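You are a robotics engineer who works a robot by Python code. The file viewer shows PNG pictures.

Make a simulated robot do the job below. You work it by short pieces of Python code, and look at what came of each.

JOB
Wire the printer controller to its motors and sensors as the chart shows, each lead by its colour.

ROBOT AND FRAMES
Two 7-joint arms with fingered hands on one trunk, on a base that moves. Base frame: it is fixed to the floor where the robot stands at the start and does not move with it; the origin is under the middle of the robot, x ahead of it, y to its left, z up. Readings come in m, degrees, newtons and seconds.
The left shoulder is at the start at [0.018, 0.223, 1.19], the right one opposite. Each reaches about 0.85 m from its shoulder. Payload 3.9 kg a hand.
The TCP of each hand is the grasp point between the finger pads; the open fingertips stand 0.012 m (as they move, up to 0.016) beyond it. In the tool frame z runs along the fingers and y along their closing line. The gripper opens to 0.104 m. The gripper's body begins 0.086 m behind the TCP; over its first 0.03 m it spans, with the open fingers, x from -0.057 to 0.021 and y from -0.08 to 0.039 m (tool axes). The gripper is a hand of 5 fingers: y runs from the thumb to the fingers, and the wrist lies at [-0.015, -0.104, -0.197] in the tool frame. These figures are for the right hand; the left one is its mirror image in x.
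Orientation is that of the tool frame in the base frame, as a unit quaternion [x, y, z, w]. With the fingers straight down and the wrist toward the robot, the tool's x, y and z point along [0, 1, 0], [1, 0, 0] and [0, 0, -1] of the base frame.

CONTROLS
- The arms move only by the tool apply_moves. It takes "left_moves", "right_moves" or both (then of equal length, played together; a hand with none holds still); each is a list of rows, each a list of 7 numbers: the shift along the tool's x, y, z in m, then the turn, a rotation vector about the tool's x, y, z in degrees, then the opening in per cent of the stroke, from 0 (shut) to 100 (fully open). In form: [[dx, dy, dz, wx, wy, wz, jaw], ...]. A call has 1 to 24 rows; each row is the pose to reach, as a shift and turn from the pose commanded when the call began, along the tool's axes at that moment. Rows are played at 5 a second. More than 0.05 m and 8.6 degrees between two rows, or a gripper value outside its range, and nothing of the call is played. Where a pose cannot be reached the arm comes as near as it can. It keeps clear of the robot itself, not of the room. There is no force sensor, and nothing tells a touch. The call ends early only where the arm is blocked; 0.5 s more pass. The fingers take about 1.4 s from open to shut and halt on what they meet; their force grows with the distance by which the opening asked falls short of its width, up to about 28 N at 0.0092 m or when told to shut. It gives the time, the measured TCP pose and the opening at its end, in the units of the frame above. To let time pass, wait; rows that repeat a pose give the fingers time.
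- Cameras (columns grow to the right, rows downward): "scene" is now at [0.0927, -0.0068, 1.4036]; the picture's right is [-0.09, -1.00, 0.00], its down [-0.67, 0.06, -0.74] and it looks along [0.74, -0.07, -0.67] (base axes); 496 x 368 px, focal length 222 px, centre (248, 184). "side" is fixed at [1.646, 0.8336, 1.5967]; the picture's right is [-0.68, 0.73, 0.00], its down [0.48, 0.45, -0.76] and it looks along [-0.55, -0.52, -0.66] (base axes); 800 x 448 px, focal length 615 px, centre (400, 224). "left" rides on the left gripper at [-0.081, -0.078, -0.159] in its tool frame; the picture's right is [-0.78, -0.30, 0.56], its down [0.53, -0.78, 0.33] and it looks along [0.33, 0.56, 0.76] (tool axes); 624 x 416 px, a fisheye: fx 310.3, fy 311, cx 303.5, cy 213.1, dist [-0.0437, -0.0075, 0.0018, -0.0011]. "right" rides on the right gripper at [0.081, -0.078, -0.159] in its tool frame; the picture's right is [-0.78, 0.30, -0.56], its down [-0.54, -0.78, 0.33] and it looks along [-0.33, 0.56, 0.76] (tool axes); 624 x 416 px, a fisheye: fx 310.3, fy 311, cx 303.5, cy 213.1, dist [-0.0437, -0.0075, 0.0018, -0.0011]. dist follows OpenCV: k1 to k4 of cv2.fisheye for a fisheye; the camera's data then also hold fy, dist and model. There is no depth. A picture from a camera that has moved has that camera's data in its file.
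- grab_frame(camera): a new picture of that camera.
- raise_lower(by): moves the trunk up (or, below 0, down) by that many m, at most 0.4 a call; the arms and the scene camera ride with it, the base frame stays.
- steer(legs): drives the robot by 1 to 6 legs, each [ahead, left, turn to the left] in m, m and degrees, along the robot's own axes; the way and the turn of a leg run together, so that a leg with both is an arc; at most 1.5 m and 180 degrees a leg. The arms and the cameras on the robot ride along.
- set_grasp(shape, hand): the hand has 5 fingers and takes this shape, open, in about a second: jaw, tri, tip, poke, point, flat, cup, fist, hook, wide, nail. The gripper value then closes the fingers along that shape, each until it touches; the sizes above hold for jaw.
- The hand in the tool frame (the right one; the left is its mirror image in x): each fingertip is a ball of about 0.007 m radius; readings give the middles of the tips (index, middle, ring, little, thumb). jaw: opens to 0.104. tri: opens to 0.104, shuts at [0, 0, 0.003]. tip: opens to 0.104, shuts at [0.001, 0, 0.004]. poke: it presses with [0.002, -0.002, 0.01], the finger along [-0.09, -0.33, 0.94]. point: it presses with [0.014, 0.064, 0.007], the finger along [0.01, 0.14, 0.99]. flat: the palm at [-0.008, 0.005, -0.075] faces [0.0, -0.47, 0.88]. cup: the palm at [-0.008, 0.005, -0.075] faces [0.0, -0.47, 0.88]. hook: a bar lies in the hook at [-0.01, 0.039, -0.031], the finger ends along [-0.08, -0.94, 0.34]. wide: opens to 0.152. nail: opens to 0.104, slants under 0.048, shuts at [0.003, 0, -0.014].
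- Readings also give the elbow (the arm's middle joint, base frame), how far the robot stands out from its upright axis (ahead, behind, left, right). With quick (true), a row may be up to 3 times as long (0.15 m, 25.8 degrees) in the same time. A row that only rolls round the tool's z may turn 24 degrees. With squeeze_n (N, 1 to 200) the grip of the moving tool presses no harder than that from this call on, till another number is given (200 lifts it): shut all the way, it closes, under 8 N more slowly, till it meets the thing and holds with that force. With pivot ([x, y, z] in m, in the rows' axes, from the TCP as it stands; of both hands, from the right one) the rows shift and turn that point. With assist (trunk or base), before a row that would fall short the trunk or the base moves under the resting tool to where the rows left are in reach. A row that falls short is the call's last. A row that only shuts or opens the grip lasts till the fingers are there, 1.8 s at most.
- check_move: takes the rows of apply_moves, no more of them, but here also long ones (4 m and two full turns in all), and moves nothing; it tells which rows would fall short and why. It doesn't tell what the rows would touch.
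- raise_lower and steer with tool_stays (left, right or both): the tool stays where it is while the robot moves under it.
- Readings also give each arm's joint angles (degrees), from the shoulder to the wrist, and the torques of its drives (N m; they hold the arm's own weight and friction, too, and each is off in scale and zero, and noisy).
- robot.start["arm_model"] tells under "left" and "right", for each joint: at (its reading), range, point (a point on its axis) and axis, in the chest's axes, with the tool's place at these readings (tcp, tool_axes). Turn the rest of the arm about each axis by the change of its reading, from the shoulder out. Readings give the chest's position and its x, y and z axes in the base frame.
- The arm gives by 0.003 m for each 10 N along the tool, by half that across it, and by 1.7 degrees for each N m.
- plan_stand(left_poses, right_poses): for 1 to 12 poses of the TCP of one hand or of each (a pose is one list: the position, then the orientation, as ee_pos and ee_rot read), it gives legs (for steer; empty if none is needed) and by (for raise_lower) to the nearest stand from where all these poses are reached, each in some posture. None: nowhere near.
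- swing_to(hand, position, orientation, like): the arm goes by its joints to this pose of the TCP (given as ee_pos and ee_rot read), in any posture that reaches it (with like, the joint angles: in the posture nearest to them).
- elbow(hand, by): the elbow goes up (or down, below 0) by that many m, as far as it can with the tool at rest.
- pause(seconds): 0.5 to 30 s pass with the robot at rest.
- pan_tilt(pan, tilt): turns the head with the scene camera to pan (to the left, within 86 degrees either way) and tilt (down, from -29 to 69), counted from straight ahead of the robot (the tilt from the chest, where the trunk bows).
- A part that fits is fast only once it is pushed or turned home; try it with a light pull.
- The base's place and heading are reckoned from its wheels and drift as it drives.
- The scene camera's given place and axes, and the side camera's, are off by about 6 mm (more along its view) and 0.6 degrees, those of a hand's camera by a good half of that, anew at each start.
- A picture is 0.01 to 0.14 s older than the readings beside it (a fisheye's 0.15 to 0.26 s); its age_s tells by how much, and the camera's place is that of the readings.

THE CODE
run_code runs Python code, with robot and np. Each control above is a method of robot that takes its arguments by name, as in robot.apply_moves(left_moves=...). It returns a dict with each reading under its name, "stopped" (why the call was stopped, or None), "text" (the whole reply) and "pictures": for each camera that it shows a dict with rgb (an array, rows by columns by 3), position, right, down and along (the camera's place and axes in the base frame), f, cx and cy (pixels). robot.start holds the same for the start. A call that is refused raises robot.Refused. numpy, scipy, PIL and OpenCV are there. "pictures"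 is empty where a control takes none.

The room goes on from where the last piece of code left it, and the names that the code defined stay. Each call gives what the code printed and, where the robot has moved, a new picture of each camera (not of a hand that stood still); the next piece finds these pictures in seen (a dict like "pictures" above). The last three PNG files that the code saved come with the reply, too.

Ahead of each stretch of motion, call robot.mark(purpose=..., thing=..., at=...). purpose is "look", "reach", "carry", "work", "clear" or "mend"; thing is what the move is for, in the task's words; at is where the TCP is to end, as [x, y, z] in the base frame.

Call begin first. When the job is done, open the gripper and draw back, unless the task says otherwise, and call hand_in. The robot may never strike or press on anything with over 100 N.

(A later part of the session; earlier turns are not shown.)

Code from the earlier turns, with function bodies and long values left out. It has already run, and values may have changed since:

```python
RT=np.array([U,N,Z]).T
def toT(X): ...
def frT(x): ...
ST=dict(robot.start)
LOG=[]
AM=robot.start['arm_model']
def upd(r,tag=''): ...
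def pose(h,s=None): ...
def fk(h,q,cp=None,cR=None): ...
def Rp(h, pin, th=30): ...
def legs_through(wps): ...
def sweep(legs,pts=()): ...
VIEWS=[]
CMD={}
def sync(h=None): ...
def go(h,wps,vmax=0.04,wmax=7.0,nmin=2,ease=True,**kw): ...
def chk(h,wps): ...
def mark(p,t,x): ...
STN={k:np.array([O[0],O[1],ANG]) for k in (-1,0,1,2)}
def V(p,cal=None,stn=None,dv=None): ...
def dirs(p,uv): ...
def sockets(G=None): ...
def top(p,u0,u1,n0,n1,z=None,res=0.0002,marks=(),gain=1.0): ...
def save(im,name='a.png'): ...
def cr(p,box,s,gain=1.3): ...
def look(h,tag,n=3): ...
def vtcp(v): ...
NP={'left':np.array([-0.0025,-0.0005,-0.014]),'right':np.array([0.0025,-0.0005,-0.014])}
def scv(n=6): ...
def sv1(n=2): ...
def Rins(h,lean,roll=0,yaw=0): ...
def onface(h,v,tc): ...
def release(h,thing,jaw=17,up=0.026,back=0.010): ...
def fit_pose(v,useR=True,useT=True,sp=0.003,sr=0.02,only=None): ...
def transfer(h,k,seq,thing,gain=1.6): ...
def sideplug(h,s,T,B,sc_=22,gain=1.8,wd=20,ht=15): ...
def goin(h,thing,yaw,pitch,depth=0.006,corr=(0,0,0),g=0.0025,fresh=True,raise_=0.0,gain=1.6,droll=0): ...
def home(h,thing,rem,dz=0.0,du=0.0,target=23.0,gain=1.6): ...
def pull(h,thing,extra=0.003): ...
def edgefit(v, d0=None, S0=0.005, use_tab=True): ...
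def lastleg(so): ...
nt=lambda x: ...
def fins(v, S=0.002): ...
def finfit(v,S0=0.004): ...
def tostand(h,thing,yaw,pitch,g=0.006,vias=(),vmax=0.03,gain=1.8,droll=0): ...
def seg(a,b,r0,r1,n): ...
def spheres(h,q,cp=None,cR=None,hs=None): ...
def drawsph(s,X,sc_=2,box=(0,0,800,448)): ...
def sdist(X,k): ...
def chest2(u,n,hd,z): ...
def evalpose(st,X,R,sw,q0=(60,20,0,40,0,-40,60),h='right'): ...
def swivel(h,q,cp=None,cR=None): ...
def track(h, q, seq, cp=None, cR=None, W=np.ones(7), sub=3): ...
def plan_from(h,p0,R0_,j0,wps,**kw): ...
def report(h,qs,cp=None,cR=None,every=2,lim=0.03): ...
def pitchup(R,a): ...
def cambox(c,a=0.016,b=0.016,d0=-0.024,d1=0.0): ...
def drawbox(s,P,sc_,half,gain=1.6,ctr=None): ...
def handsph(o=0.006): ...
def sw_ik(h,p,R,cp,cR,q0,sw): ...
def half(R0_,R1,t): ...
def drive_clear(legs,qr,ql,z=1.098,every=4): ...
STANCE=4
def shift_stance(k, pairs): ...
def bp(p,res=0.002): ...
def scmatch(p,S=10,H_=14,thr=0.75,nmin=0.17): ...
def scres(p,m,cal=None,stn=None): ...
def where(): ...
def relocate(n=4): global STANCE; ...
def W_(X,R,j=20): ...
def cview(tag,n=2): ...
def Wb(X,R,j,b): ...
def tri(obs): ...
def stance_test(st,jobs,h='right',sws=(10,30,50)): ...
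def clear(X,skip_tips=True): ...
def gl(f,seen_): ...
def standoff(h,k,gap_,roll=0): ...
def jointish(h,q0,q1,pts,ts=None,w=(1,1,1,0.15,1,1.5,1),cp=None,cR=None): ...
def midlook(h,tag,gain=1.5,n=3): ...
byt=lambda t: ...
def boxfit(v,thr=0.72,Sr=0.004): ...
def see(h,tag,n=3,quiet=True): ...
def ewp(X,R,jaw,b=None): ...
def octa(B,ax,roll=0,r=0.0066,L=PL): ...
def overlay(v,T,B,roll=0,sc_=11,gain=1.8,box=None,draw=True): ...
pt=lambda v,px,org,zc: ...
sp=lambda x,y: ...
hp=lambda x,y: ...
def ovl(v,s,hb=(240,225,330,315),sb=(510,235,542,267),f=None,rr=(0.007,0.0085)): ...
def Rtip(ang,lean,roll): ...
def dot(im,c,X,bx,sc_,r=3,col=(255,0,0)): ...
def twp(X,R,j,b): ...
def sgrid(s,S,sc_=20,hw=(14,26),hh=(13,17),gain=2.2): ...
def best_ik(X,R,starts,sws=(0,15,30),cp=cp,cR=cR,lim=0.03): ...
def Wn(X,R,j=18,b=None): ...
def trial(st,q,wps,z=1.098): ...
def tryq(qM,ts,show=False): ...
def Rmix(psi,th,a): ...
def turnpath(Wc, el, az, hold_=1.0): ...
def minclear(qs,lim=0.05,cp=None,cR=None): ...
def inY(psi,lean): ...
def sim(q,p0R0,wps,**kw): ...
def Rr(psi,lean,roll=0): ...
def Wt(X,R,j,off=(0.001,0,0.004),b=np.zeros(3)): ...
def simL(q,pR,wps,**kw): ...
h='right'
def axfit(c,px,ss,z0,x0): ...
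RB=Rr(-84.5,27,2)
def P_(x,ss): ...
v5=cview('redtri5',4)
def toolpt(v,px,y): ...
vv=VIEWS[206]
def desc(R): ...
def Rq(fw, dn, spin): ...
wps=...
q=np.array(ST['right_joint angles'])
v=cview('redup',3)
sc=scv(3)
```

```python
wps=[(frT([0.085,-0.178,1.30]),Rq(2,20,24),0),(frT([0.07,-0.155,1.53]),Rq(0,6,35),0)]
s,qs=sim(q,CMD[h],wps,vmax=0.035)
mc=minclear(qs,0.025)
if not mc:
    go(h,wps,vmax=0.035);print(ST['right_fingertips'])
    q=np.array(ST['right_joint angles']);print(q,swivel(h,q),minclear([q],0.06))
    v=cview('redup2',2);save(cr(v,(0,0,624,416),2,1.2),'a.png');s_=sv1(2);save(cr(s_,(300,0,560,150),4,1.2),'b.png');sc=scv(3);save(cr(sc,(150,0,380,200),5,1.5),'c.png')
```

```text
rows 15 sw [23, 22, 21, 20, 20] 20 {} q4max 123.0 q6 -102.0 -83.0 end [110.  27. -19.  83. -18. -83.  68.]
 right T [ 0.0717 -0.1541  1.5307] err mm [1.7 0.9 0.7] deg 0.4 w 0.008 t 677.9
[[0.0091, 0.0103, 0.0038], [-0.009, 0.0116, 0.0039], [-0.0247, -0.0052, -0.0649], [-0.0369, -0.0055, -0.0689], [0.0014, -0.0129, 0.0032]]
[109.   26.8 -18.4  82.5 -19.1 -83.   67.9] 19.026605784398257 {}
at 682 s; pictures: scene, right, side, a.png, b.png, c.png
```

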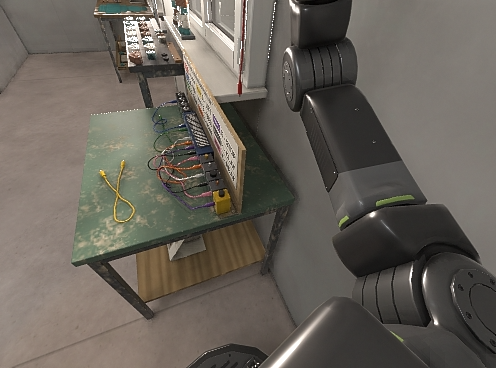

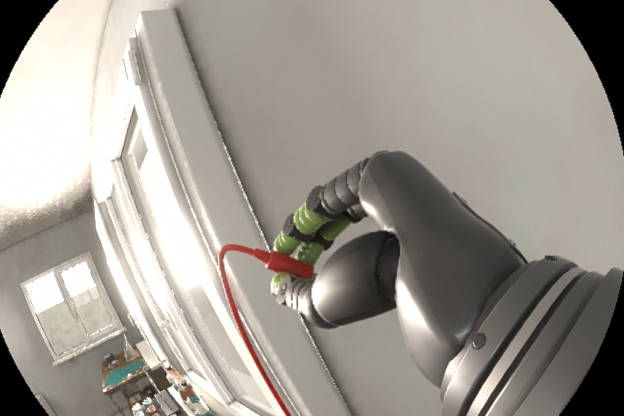

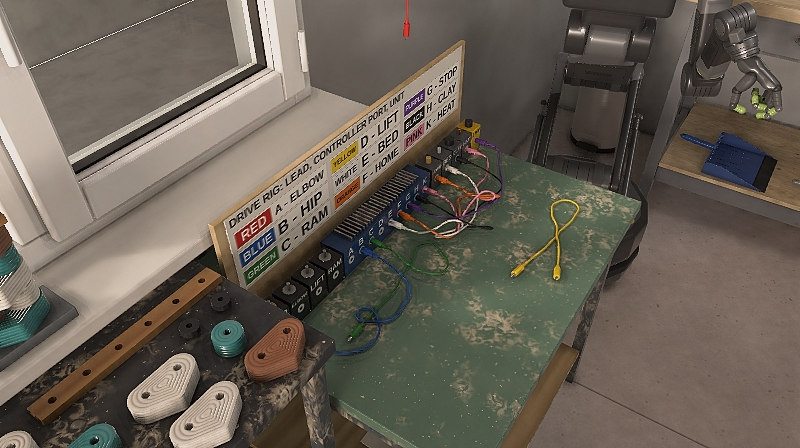

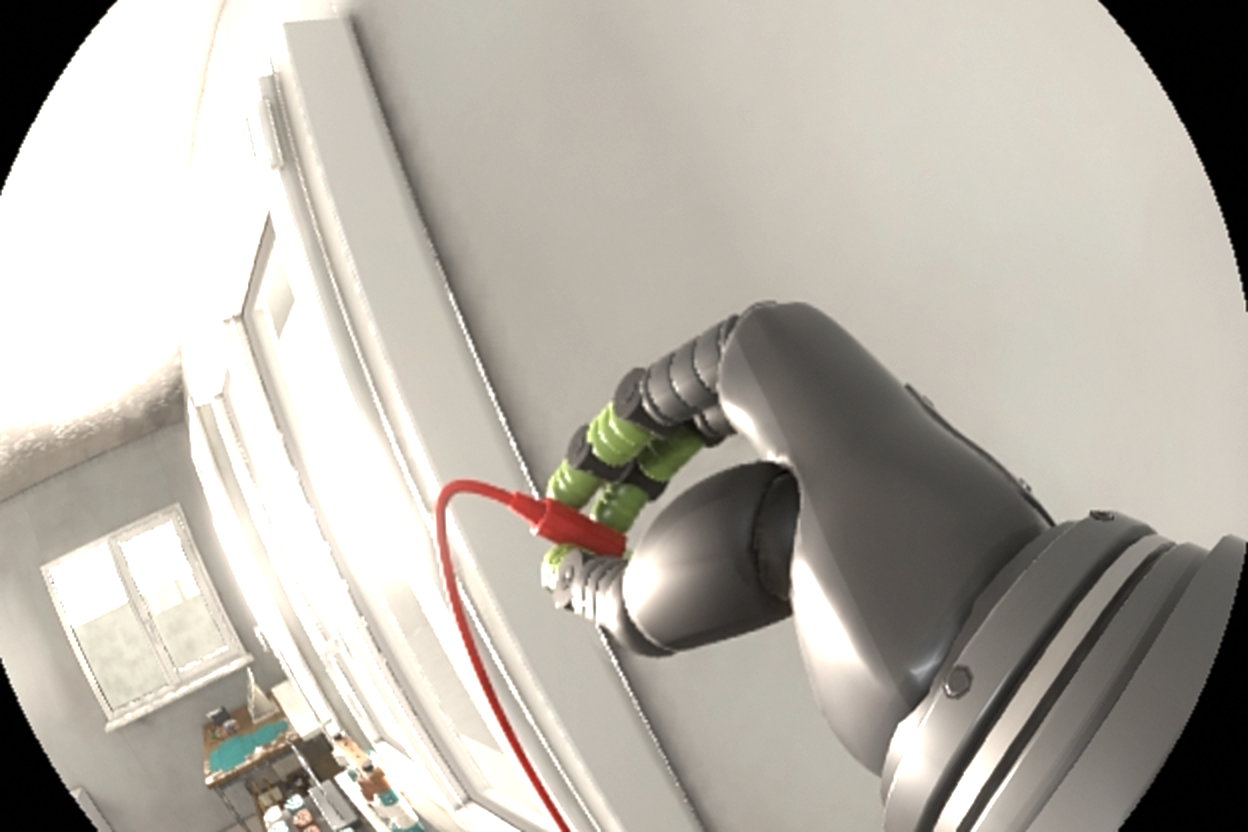

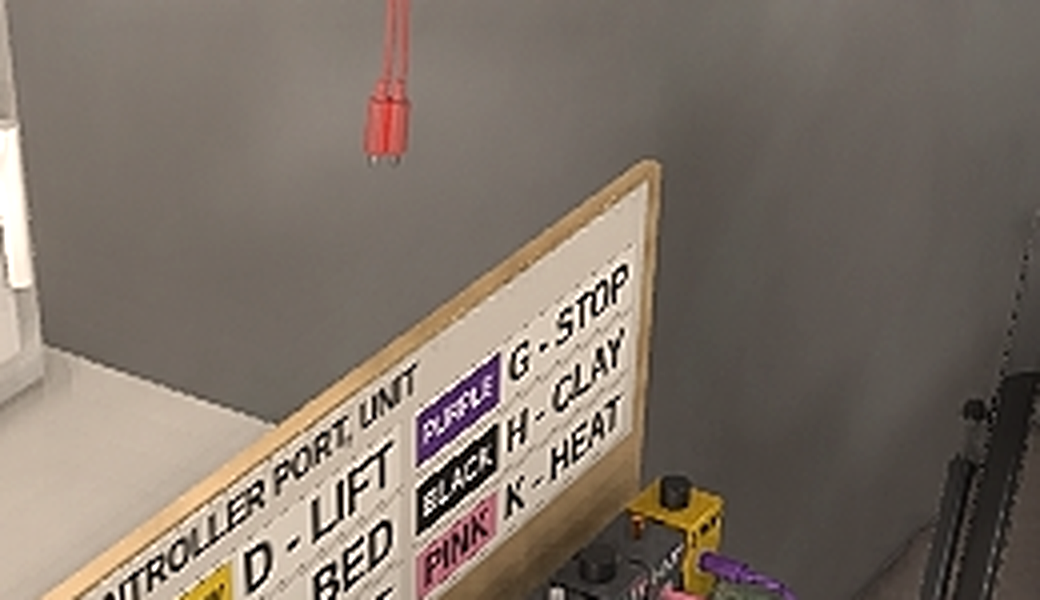

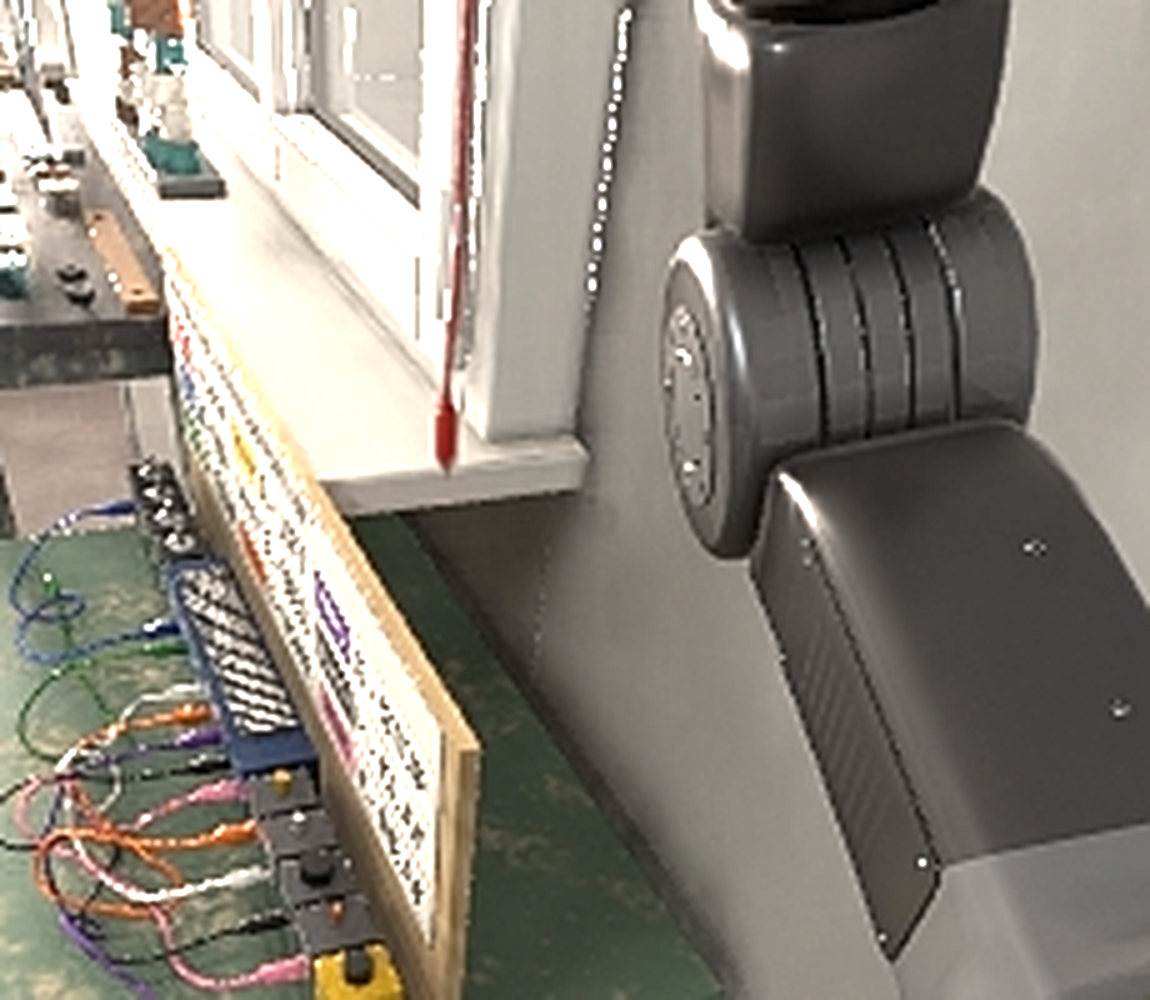

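```python
print(tri([(s_,(396.5,40)),(sc,(239.4,94))]))
ql=np.array(ST['left_joint angles'])
for W_ in([(-0.37,0.53,-12),(-0.02,0.755,-50),(0.617,0.735,-60)],[(-0.36,0.56,-14),(0.0,0.77,-48),(0.617,0.735,-60)]):
    legs=legs_through(W_);sw_=sweep(legs);print(np.round(legs,3).tolist(),'min edge',sw_[:,3].min().round(3),drive_clear(legs,q,ql))
    print([toT(fk(h,q,*chest2(*x[:3],1.1))[0])[:2].round(2).tolist() for x in sw_[::10]])
print([ (k,np.round(v_,3)) for k,v_ in STN.items()])
print(ST['left_ee_pos'],ST['stands out'])
```

```text
[ 0.1491 -0.1311  1.0209]
[[0.202, 0.401, -27.958], [0.188, 0.38, -38.0], [0.382, 0.511, -10.0]] min edge 0.307 {('right', 'wall'): (0.085, 'fing', np.float64(-0.55), np.float64(0.14))}
[[0.08, -0.14], [0.07, -0.11], [0.06, -0.08], [0.06, -0.04], [0.06, -0.01], [0.04, 0.01], [0.02, 0.02], [0.0, 0.04], [0.0, 0.07], [0.13, 0.07], [0.26, 0.07], [0.39, 0.06]]
[[0.206, 0.436, -29.958], [0.203, 0.371, -34.0], [0.392, 0.479, -12.0]] min edge 0.315 {('right', 'wall'): (0.085, 'fing', np.float64(-0.55), np.float64(0.14))}
[[0.08, -0.14], [0.06, -0.11], [0.05, -0.07], [0.05, -0.03], [0.05, 0.01], [0.04, 0.03], [0.04, 0.04], [0.03, 0.06], [0.04, 0.08], [0.16, 0.08], [0.28, 0.08], [0.4, 0.07]]
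[(-1, array([0.573, 0.081, 0.163])), (0, array([0.573, 0.081, 0.163])), (1, array([0.573, 0.08 , 0.16 ])), (2, array([0.584, 0.078, 0.172])), (3, array([0.58 , 0.086, 0.16 ])), (4, array([0.559, 0.073, 0.122])), (5, array([0.559, 0.073, 0.121])), (6, array([0.577, 0.078, 0.135])), (7, array([0.557, 0.064, 0.095])), (8, array([0.558, 0.064, 0.094])), (9, array([0.556, 0.061, 0.093])), (10, array([0.554, 0.066, 0.093])), (11, array([0.556, 0.059, 0.086]))]
[0.2133, 0.5801, 0.8347] [0.548, 0.407, 0.399, 0.481]
at 682 s; pictures: none, as the robot has not moved
```

```python
S=sockets()
jobs=[(k,S[k]+[0,0.016,0],Rins(h,28,rl),NP[h]) for k,rl in(('A',11),('RAM',-3),('ELBOW',-20),('D',4),('LIFT',-7))]+[('Ra',[0.47,0.23,0.705],Rp(h,-70,28),NP[h]),('Rb',[0.68,0.24,0.705],Rp(h,-50,28),NP[h]),('G',[0.631,0.098,0.705],Rp(h,3,28),NP[h]),('Y1',[0.325,0.281,0.705],Rp(h,-10,28),NP[h]),('Y2',[0.283,0.353,0.705],Rp(h,24,28),NP[h])]
for st in((0.617,0.728,-60,1.1),(0.617,0.755,-60,1.1),(0.66,0.75,-65,1.1)):
    print(st);[print('  ',o) for o in stance_test(st,jobs)]
```

```text
(0.617, 0.728, -60, 1.1)
   ('A', 18, 10, [41, 9, -3, 66, -46, -97, 117])
   ('RAM', 17, 10, [43, 9, -4, 68, -33, -98, 122])
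   ('ELBOW', 20, 10, [49, 5, -8, 62, -19, -95, 134])
   ('D', 24, 10, [32, 16, 11, 78, -37, -91, 108])
   ('LIFT', 17, 10, [47, 6, -7, 62, -30, -98, 128])
   ('Ra', 21, 10, [-7, 7, 3, 123, -34, -90, 103])
   ('Rb', 18, 10, [11, 7, -28, 110, -36, -97, 109])
   ('G', 50, 50, [20, 39, -19, 94, 30, -51, 58])
   ('Y1', 26, 50, [-32, 12, 51, 118, 58, -57, 9])
   ('Y2', 30, 50, [-31, 15, 63, 104, 83, -85, -35])
(0.617, 0.755, -60, 1.1)
   ('A', 22, 10, [46, 10, -3, 56, -46, -93, 119])
   ('RAM', 21, 10, [48, 9, -4, 59, -33, -94, 123])
   ('ELBOW', 25, 10, [54, 6, -8, 52, -19, -90, 134])
   ('D', 27, 10, [37, 17, 10, 70, -37, -88, 109])
   ('LIFT', 22, 10, [52, 6, -7, 52, -30, -93, 129])
   ('Ra', 25, 10, [-3, 7, 5, 119, -33, -89, 101])
   ('Rb', 21, 10, [13, 6, -24, 106, -35, -94, 107])
   ('G', 56, 50, [25, 39, -20, 88, 33, -49, 54])
   ('Y1', 29, 50, [-30, 17, 48, 115, 57, -56, 12])
   ('Y2', 32, 50, [-29, 19, 61, 102, 83, -83, -33])
(0.66, 0.75, -65, 1.1)
   ('A', 25, 10, [46, 9, -4, 57, -45, -90, 117])
   ('RAM', 23, 10, [48, 8, -5, 59, -33, -92, 121])
   ('ELBOW', 26, 10, [53, 5, -9, 54, -18, -89, 131])
   ('D', 30, 10, [39, 16, 8, 68, -36, -85, 107])
   ('LIFT', 23, 10, [52, 5, -8, 54, -29, -92, 126])
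   ('Ra', 25, 10, [-3, 7, 7, 119, -30, -85, 96])
   ('Rb', 24, 10, [11, 7, -24, 109, -33, -91, 103])
   ('G', 57, 50, [26, 39, -22, 87, 38, -48, 48])
   ('Y1', 35, 30, [-14, 12, 56, 109, 55, -72, -2])
   ('Y2', 31, 50, [-26, 26, 58, 95, 85, -84, -36])
at 682 s; pictures: none, as the robot has not moved
```

```python
legs=legs_through([(-0.36,0.56,-14),(0.0,0.78,-48),(0.617,0.752,-60)])
mark('carry','red lead',frT([0.5,0.08,1.53]))
r=upd(robot.steer(legs=legs),'steer');print(r['stopped'],r['time_s'],where(),ST['right_fingertips'])
```

```text
stopped in leg 1: the robot was blocked (the scanner: something stands in the base's way); the commanded pose is now the measured one 687.7 (np.float64(-0.542), np.float64(0.194), np.float64(11.5)) [[0.0084, 0.0095, 0.0041], [-0.009, 0.0116, 0.0039], [-0.0247, -0.0052, -0.0649], [-0.0369, -0.0055, -0.0689], [-0.0003, -0.013, 0.0037]]
at 688 s; pictures: scene, right, left, side
```

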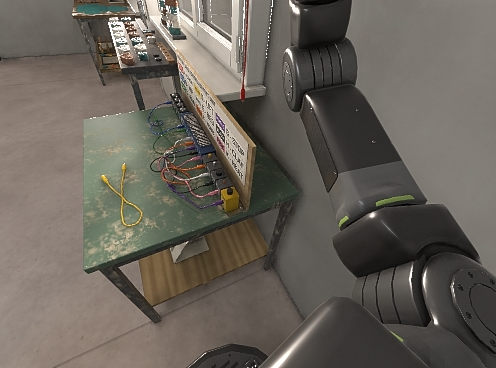

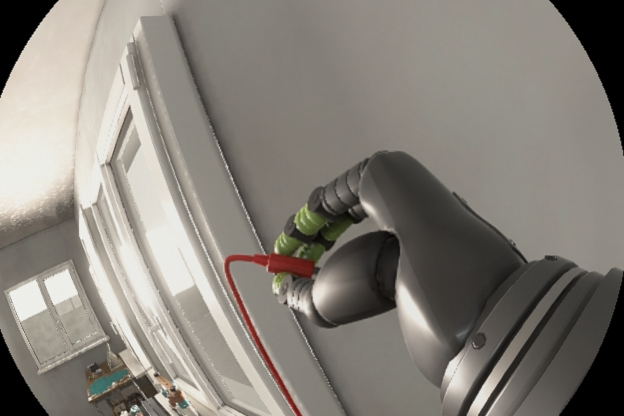

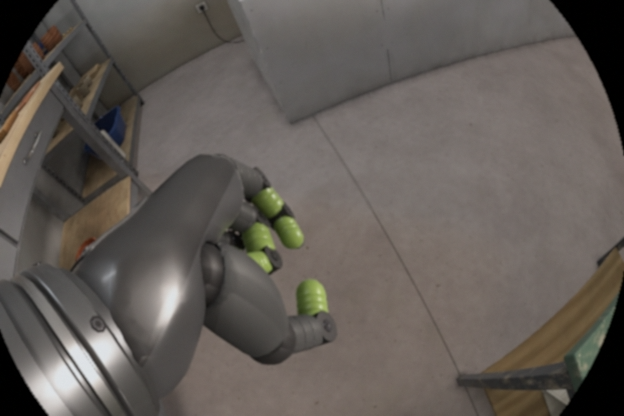

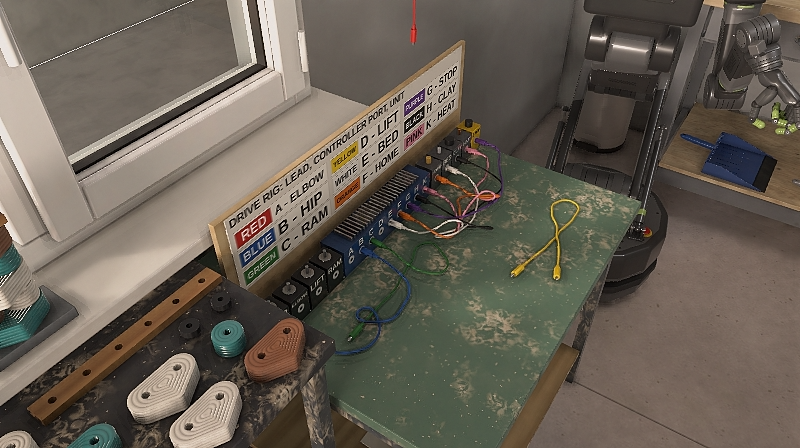

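```python
sync();v=seen['right'];save(np.hstack([cr(VIEWS[-1],(250,230,330,300),8,1.1),cr(v,(250,230,330,300),8,1.1)]),'a.png')
q=np.array(ST['right_joint angles'])
for W_ in([(-0.40,0.30,8),(-0.36,0.56,-14),(0.0,0.78,-48),(0.617,0.752,-60)],[(-0.37,0.50,0),(-0.2,0.72,-25),(0.617,0.752,-60)],[(-0.37,0.53,-3),(0.0,0.78,-45),(0.617,0.752,-60)]):
    legs=legs_through(W_);sw_=sweep(legs);a_=np.radians(sw_[:,2]);B=np.array([-0.97,0.30])-sw_[:,:2];bx=B[:,0]*np.cos(a_)+B[:,1]*np.sin(a_);by=-B[:,0]*np.sin(a_)+B[:,1]*np.cos(a_)
    print(np.round(legs,3).tolist(),'min edge',sw_[:,3].min().round(3),drive_clear(legs,q,ql));print(np.c_[bx,by][:48:4].round(2).tolist())
print(toT(CMD[h][0]),desc(CMD[h][1]))
```

```text
[[0.158, 0.08, -3.458], [0.027, 0.263, -22.0], [0.198, 0.38, -34.0], [0.386, 0.484, -12.0]] min edge 0.319 {('right', 'wall'): (0.107, 'fing', np.float64(-0.54), np.float64(0.2))}
[[-0.4, 0.19], [-0.42, 0.18], [-0.44, 0.16], [-0.45, 0.15], [-0.47, 0.14], [-0.49, 0.13], [-0.5, 0.12], [-0.52, 0.11], [-0.54, 0.1], [-0.55, 0.09], [-0.57, 0.07], [-0.57, 0.02]]
[[0.202, 0.287, -11.458], [0.119, 0.254, -25.0], [0.59, 0.585, -35.0]] min edge 0.325 {('right', 'wall'): (0.11, 'fing', np.float64(-0.54), np.float64(0.2))}
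[[-0.4, 0.18], [-0.43, 0.14], [-0.45, 0.1], [-0.47, 0.07], [-0.49, 0.03], [-0.51, -0.01], [-0.53, -0.05], [-0.55, -0.09], [-0.57, -0.13], [-0.59, -0.17], [-0.6, -0.21], [-0.6, -0.26]]
[[0.197, 0.323, -14.458], [0.242, 0.387, -42.0], [0.399, 0.474, -15.0]] min edge 0.318 {('right', 'wall'): (0.11, 'fing', np.float64(-0.54), np.float64(0.2))}
[[-0.4, 0.18], [-0.43, 0.13], [-0.45, 0.09], [-0.47, 0.05], [-0.49, 0.0], [-0.51, -0.04], [-0.53, -0.09], [-0.55, -0.13], [-0.56, -0.18], [-0.58, -0.23], [-0.59, -0.28], [-0.59, -0.36]]
[ 0.0647 -0.1308  1.5297] ('x', array([0.13, 0.57, 0.81]), 'y', array([ 0.  , -0.82,  0.57]), 'z', array([ 0.99, -0.08, -0.11]))
at 688 s; pictures: a.png
```

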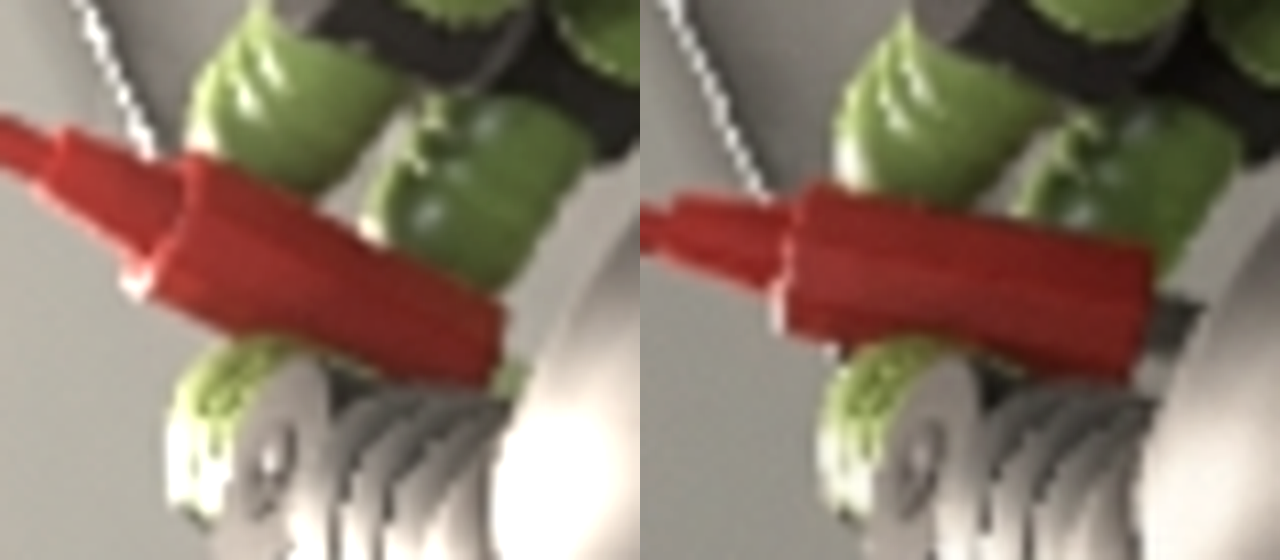

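```python
wps=[(frT([0.075,-0.09,1.585]),Rq(0,4,75),0),(frT([0.09,0.02,1.60]),Rq(4,6,110),0),(frT([0.10,0.08,1.60]),Rq(6,8,125),0)]
s,qs=sim(q,CMD[h],wps,vmax=0.035,wmax=7)
legs=legs_through([(-0.40,0.31,8),(-0.37,0.53,-12),(-0.02,0.765,-50),(0.617,0.752,-60)]);print(drive_clear(legs,qs[-1],ql));print([toT(fk(h,qs[-1],*chest2(*x[:3],1.1))[0])[:2].round(2).tolist() for x in sweep(legs)[::10]])
if not minclear(qs,0.025) and np.abs(np.array(qs)[:,5]).max()<108:
    mark('mend','red lead',wps[-1][0]);go(h,wps,vmax=0.035,wmax=7);print(ST['right_fingertips'],ST['right_joint angles'])
    v=look(h,'spun',1);save(cr(v,(250,230,330,300),8,1.1),'a.png')
```

```text
rows 16 sw [19, 21, 23, 29, 36, 40] 40 {} q4max 83.0 q6 -81.0 -46.0 end [129.  26. -43.  55.  54. -46. -25.]
{}
[[0.11, 0.09], [0.14, 0.11], [0.17, 0.13], [0.21, 0.14], [0.24, 0.16], [0.22, 0.16], [0.21, 0.16], [0.19, 0.17], [0.18, 0.17], [0.18, 0.17], [0.19, 0.16], [0.19, 0.15], [0.2, 0.15], [0.34, 0.14], [0.47, 0.14], [0.6, 0.12]]
 right T [0.099  0.08   1.5998] err mm [-1.  -0.  -0.2] deg 0.54 w 0.0068 t 692.6
[[0.0084, 0.0095, 0.0041], [-0.0088, 0.0099, 0.0041], [-0.0247, -0.0052, -0.0649], [-0.0369, -0.0055, -0.0689], [-0.0004, -0.0117, 0.0029]] [128.8, 25.3, -41.5, 55.1, 53.2, -46.7, -26.0]
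at 693 s; pictures: scene, right, side, a.png
```

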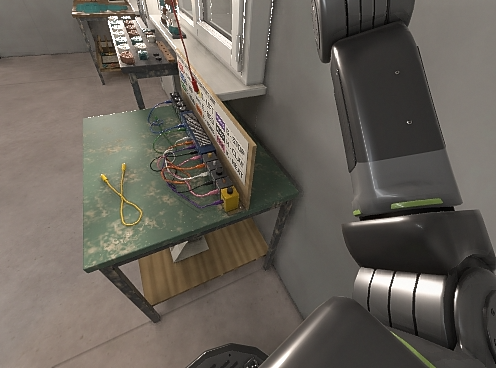

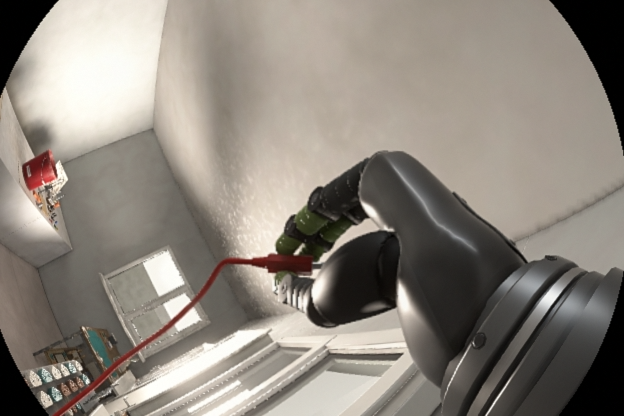

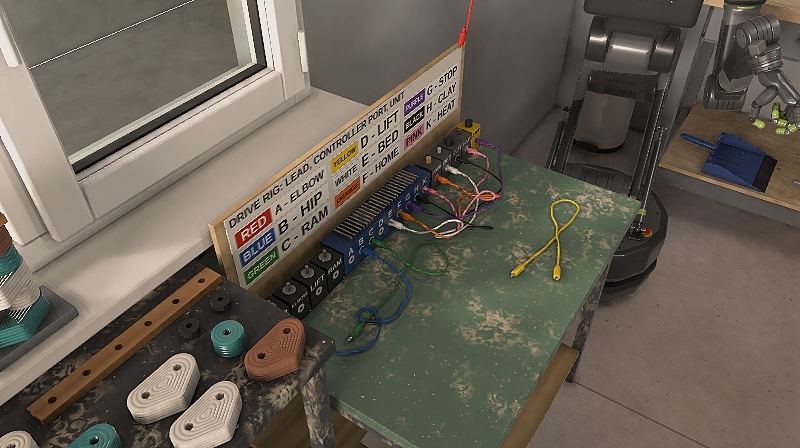

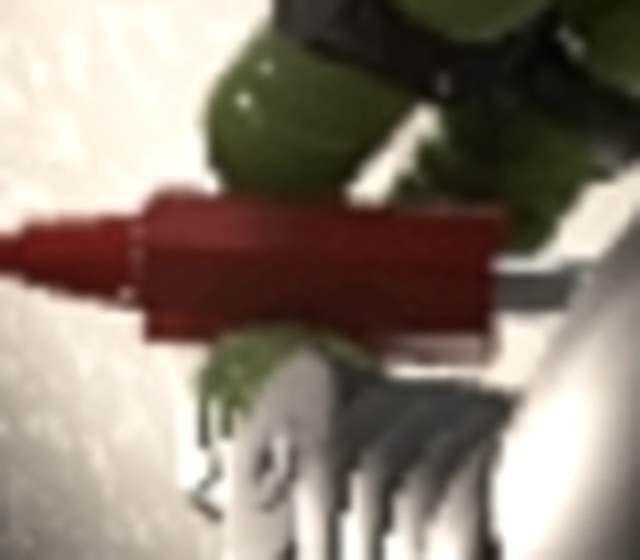

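```python
mark('carry','red lead',frT([0.7,0.11,1.6]))
r=upd(robot.steer(legs=legs),'steer');print(r['stopped'],r['time_s'],where(),ST['right_fingertips'])
v=look(h,'front',1);save(cr(v,(250,230,330,300),8,1.1),'a.png');print(ST['head pan, tilt'],[ (x['stance'],x['st']['head pan, tilt']) for x in VIEWS[60:200:20]])
```

```text
None 702.9 (np.float64(0.628), np.float64(0.752), np.float64(-60.9)) [[0.0084, 0.0095, 0.0041], [-0.0092, 0.0093, 0.0047], [-0.0247, -0.0052, -0.0649], [-0.0369, -0.0055, -0.0689], [0.0002, -0.0134, 0.0035]]
[-38.0, 42.0] [(2, [41.9, 42.0]), (2, [41.9, 42.0]), (2, [41.9, 42.0]), (3, [-38.0, 42.0]), (3, [-38.0, 42.0]), (3, [-38.0, 42.0]), (6, [-38.0, 42.0])]
at 704 s; pictures: scene, right, left, side, a.png
```

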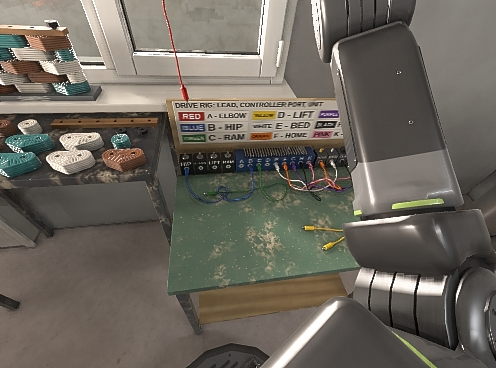

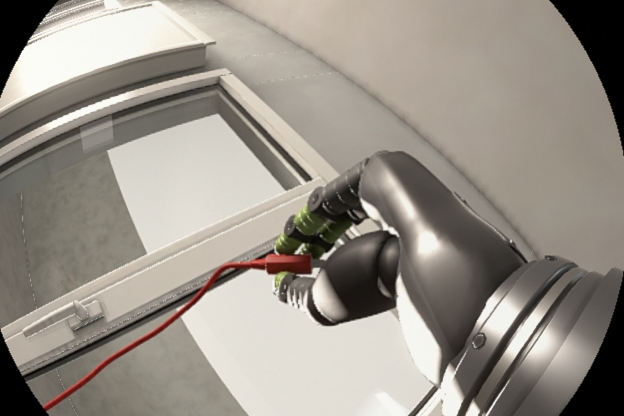

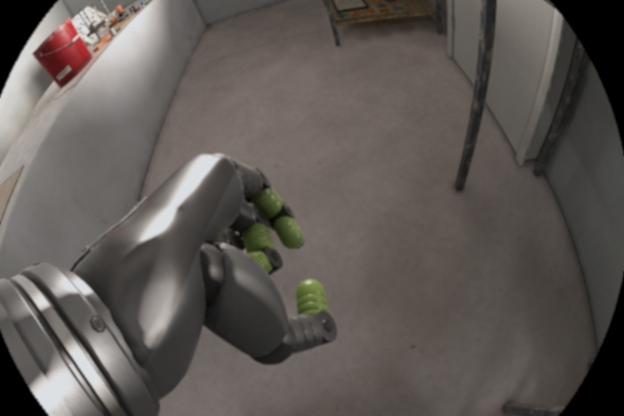

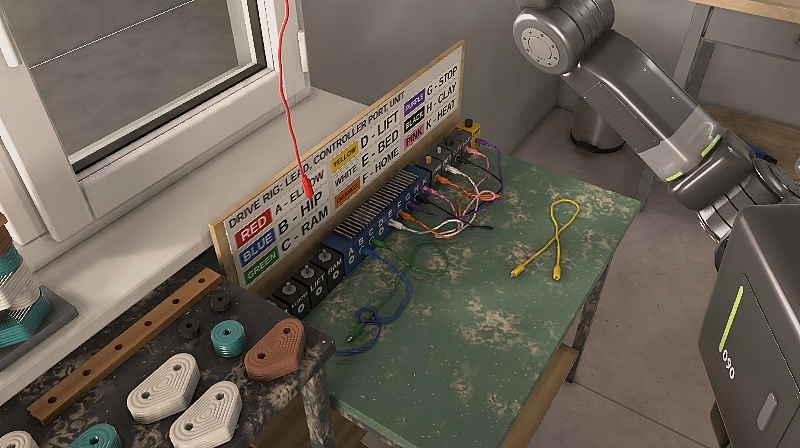

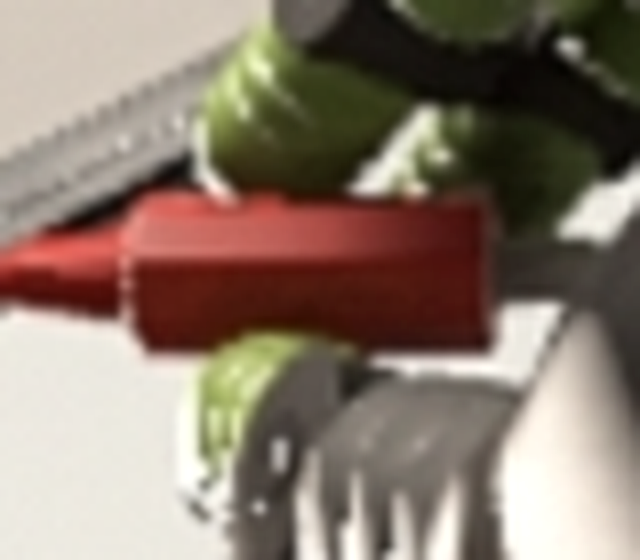

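```python
sc=relocate(2);sync();q=np.array(ST['right_joint angles']);print(toT(CMD[h][0]),q,desc(CMD[h][1]))
rg=np.array(AM[h]['range'])
for psi,lean in((0,0),(0,15),(-20,15),(-20,25),(20,0),(20,10)):
    for sw in(25,45):
        q_,e=sw_ik(h,frT([0.46,0.24,0.715]),Rr(psi,lean),None,None,(20,30,-10,95,50,-70,-30),sw);print(psi,lean,sw,q_.round(),round(e,3))
im=top(sc,0.2,0.78,0.0,0.43,res=0.0006,gain=1.2);save(im,'a.png')
```

```text
stance 12 (np.float64(0.617), np.float64(0.74), np.float64(-60.8)) 140 0.27
[0.6991 0.0941 1.5994] [128.8  25.2 -41.5  54.8  53.4 -46.8 -26.1] ('x', array([ 0.72,  0.4 , -0.57]), 'y', array([0.57, 0.13, 0.81]), 'z', array([ 0.4 , -0.91, -0.14]))
0 0 25 [   6.   25.   27.  104.   62. -103.  -68.] 0.0
0 0 45 [ -0.  39.  18. 104.  74. -88. -62.] 0.0
0 15 25 [  14.   29.   23.   91.   66. -111.  -61.] 0.0
0 15 45 [  9.  42.  11.  91.  81. -97. -57.] 0.0
-20 15 25 [   7.   26.   29.   99.   64. -102.  -46.] 0.0
-20 15 45 [  0.  39.  19.  99.  77. -87. -41.] 0.0
-20 25 25 [  11.   28.   27.   90.   69. -106.  -44.] 0.0
-20 25 45 [  5.  41.  16.  90.  83. -92. -40.] 0.0
20 0 25 [  12.   28.   23.   96.   65. -113.  -83.] 0.0
20 0 45 [  7.  41.  12.  96.  79. -98. -78.] 0.0
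20 10 25 [  17.   32.   15.   89.   69. -115.  -77.] 0.097
20 10 45 [  15.   42.    6.   89.   80. -104.  -74.] 0.0
at 708 s; pictures: a.png
```

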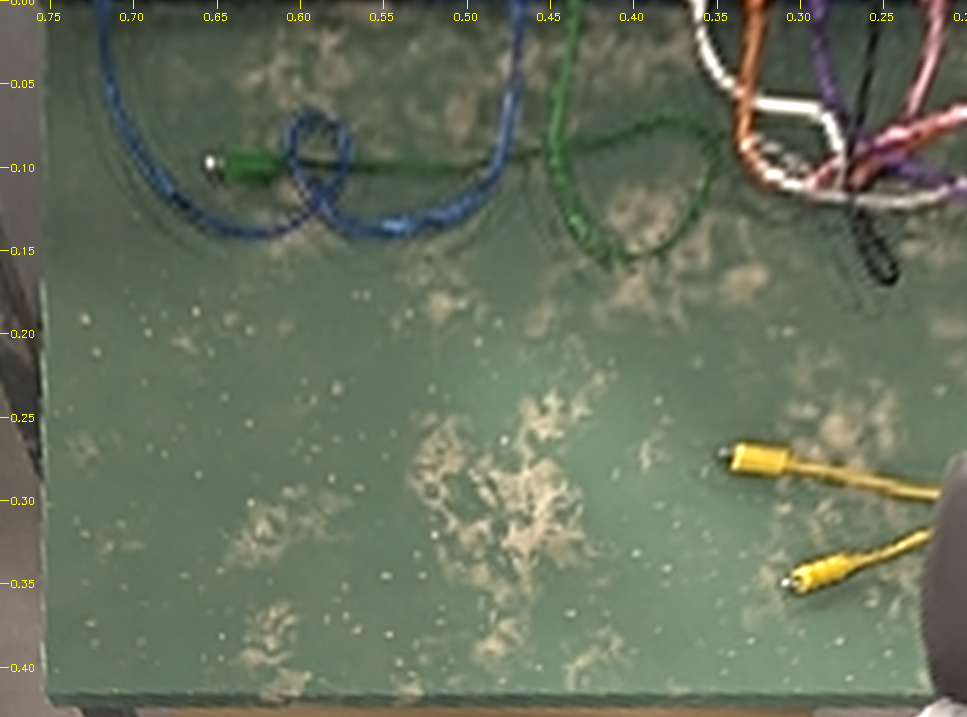

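```python
Re=Rr(-3,12);qe,e=sw_ik(h,frT([0.455,0.21,0.717]),Re,None,None,(9,42,11,91,81,-97,-57),40)
pts=np.array([[0.685,0.14,1.45],[0.665,0.175,1.29],[0.615,0.23,1.17],[0.555,0.27,1.03],[0.495,0.27,0.88],[0.462,0.232,0.765]])
wps=jointish(h,q,qe,pts)+[(frT([0.455,0.21,0.717]),Re,0)]
rear=np.array([np.cos(np.radians(35)),0,np.sin(np.radians(35))])
for w in wps: print(toT(w[0]).round(2),(RT.T@w[1]@rear).round(2),desc(w[1]))
s,qs=sim(q,CMD[h],wps,vmax=0.035);report(h,qs,every=3);chk(h,wps)
```

```text
[0.69 0.14 1.45] [ 0.66 -0.22 -0.72] ('x', array([ 0.5 ,  0.36, -0.79]), 'y', array([0.75, 0.26, 0.6 ]), 'z', array([ 0.42, -0.89, -0.14]))
[0.67 0.17 1.29] [ 0.41 -0.22 -0.88] ('x', array([ 0.24,  0.36, -0.9 ]), 'y', array([0.89, 0.28, 0.35]), 'z', array([ 0.38, -0.89, -0.25]))
[0.62 0.23 1.17] [ 0.09 -0.26 -0.96] ('x', array([-0.06,  0.32, -0.94]), 'y', array([0.97, 0.25, 0.02]), 'z', array([ 0.24, -0.91, -0.33]))
[0.56 0.27 1.03] [-0.28  0.17 -0.95] ('x', array([-0.39,  0.67, -0.63]), 'y', array([ 0.92,  0.33, -0.21]), 'z', array([ 0.07, -0.67, -0.74]))
[0.5  0.27 0.88] [-0.5   0.42 -0.76] ('x', array([-0.46,  0.83, -0.32]), 'y', array([ 0.86,  0.33, -0.39]), 'z', array([-0.22, -0.45, -0.87]))
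[0.46 0.23 0.76] [-0.16  0.83 -0.53] ('x', array([-0.11,  0.99,  0.05]), 'y', array([ 0.99,  0.12, -0.12]), 'z', array([-0.13,  0.04, -0.99]))
[0.45 0.21 0.72] [ 0.05  0.92 -0.39] ('x', array([0.05, 0.98, 0.21]), 'y', array([ 1.  , -0.05,  0.  ]), 'z', array([ 0.01,  0.21, -0.98]))
  rows 33 sw [39, 44, 50, 57, 65, 71, 74, 83, 90, 97, 103] 105 {} q4max 140.0 q6 -70.0 -48.0 end [ 54.  78. -74.  88. 126. -53. -68.]
  0 [0.7  0.1  1.59] [127, 27, -42, 60, 53, -48, -25] sw 39 el [0.44 0.31 1.26] {}
  3 [0.69 0.13 1.5 ] [115, 40, -41, 85, 59, -52, -26] sw 44 el [0.38 0.29 1.2 ] {}
  6 [0.68 0.15 1.4 ] [105, 51, -41, 103, 63, -52, -27] sw 50 el [0.33 0.29 1.15] {}
  9 [0.67 0.17 1.3 ] [97, 61, -42, 117, 66, -54, -28] sw 57 el [0.28 0.31 1.11] {}
  12 [0.64 0.21 1.21] [92, 72, -44, 132, 67, -57, -30] sw 65 el [0.23 0.34 1.1 ] {}
  15 [0.6  0.25 1.13] [89, 82, -45, 140, 79, -60, -35] sw 71 el [0.18 0.38 1.1 ] {}
  18 [0.57 0.27 1.05] [86, 85, -49, 138, 93, -68, -42] sw 74 el [0.18 0.4  1.1 ] {}
  21 [0.53 0.27 0.95] [78, 88, -57, 137, 91, -70, -44] sw 83 el [0.17 0.41 1.1 ] {}
  24 [0.49 0.27 0.86] [68, 87, -66, 132, 84, -68, -45] sw 90 el [0.17 0.4  1.09] {}
  27 [0.47 0.25 0.8 ] [62, 86, -71, 115, 98, -59, -52] sw 97 el [0.17 0.4  1.08] {}
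  30 [0.46 0.22 0.74] [56, 81, -74, 95, 119, -54, -64] sw 103 el [0.19 0.39 1.06] {}
  32 [0.45 0.21 0.72] [54, 78, -74, 88, 126, -53, -68] sw 105 el [0.19 0.38 1.04] {}
every row is in reach
at 712 s; pictures: scene, side
```

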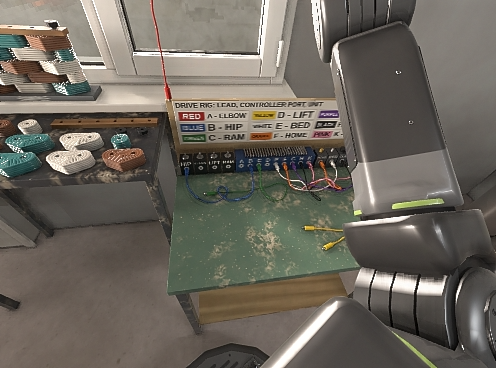

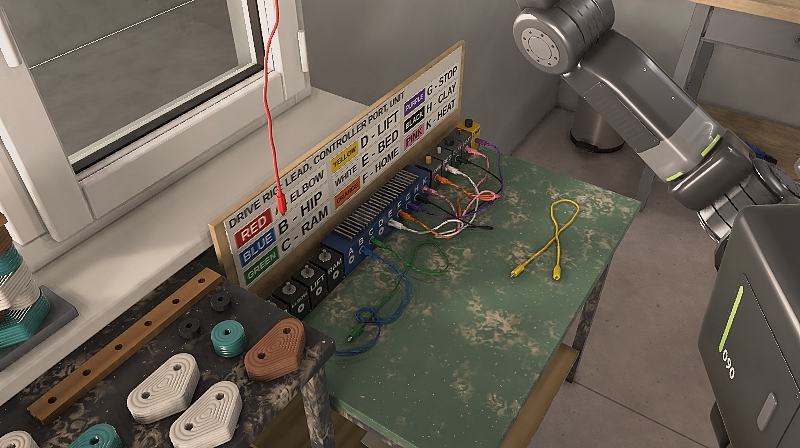

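```python
s_=dict(seen['side']);s_.update(cam='side',stance=-1,id=-5);c_=dict(seen['scene']);c_.update(cam='scene',stance=STANCE,id=-6)
X1=tri([(s_,(282,214)),(c_,(169,106))]);X2=tri([(s_,(310,197)),(c_,(186,102))]);off=(X1+X2)/2-toT(CMD[h][0]);print(X1,X2,off)
P0=np.array([0.675,0.195])-np.clip(off[:2],-0.04,0.04)*0.7
pts=np.array([[(P0[0]+0.7)/2,(P0[1]+0.094)/2+0.01,1.45],[*P0,1.29],[0.61,0.24,1.17],[0.555,0.27,1.03],[0.495,0.27,0.88],[0.462,0.232,0.77]])
wps=jointish(h,q,qe,pts)+[(frT([0.455,0.21,0.728]),Re,0)]
mark('carry','red lead',wps[-1][0]);go(h,wps,vmax=0.033);print(ST['right_fingertips'],ST['right_joint angles'])
v=cview('rlaid',2);save(cr(v,(0,0,624,416),2,1.2),'a.png');s_=sv1(2);save(cr(s_,(330,200,600,440),4,1.2),'b.png')
```

```text
[0.7178 0.0541 1.0178] [0.674  0.0699 1.0321] [-0.0032 -0.0321 -0.5744]
 right T [0.4515 0.2087 0.7288] err mm [-3.5 -1.3  0.8] deg 0.21 w 0.0059 t 721.7
[[0.0092, 0.0102, 0.0043], [-0.0088, 0.0084, 0.0034], [-0.0248, -0.0052, -0.0609], [-0.0364, -0.0079, -0.0668], [0.0009, -0.0115, 0.0026]] [55.4, 79.4, -74.3, 88.6, 126.0, -54.6, -66.8]
at 722 s; pictures: scene, right, side, a.png, b.png
```

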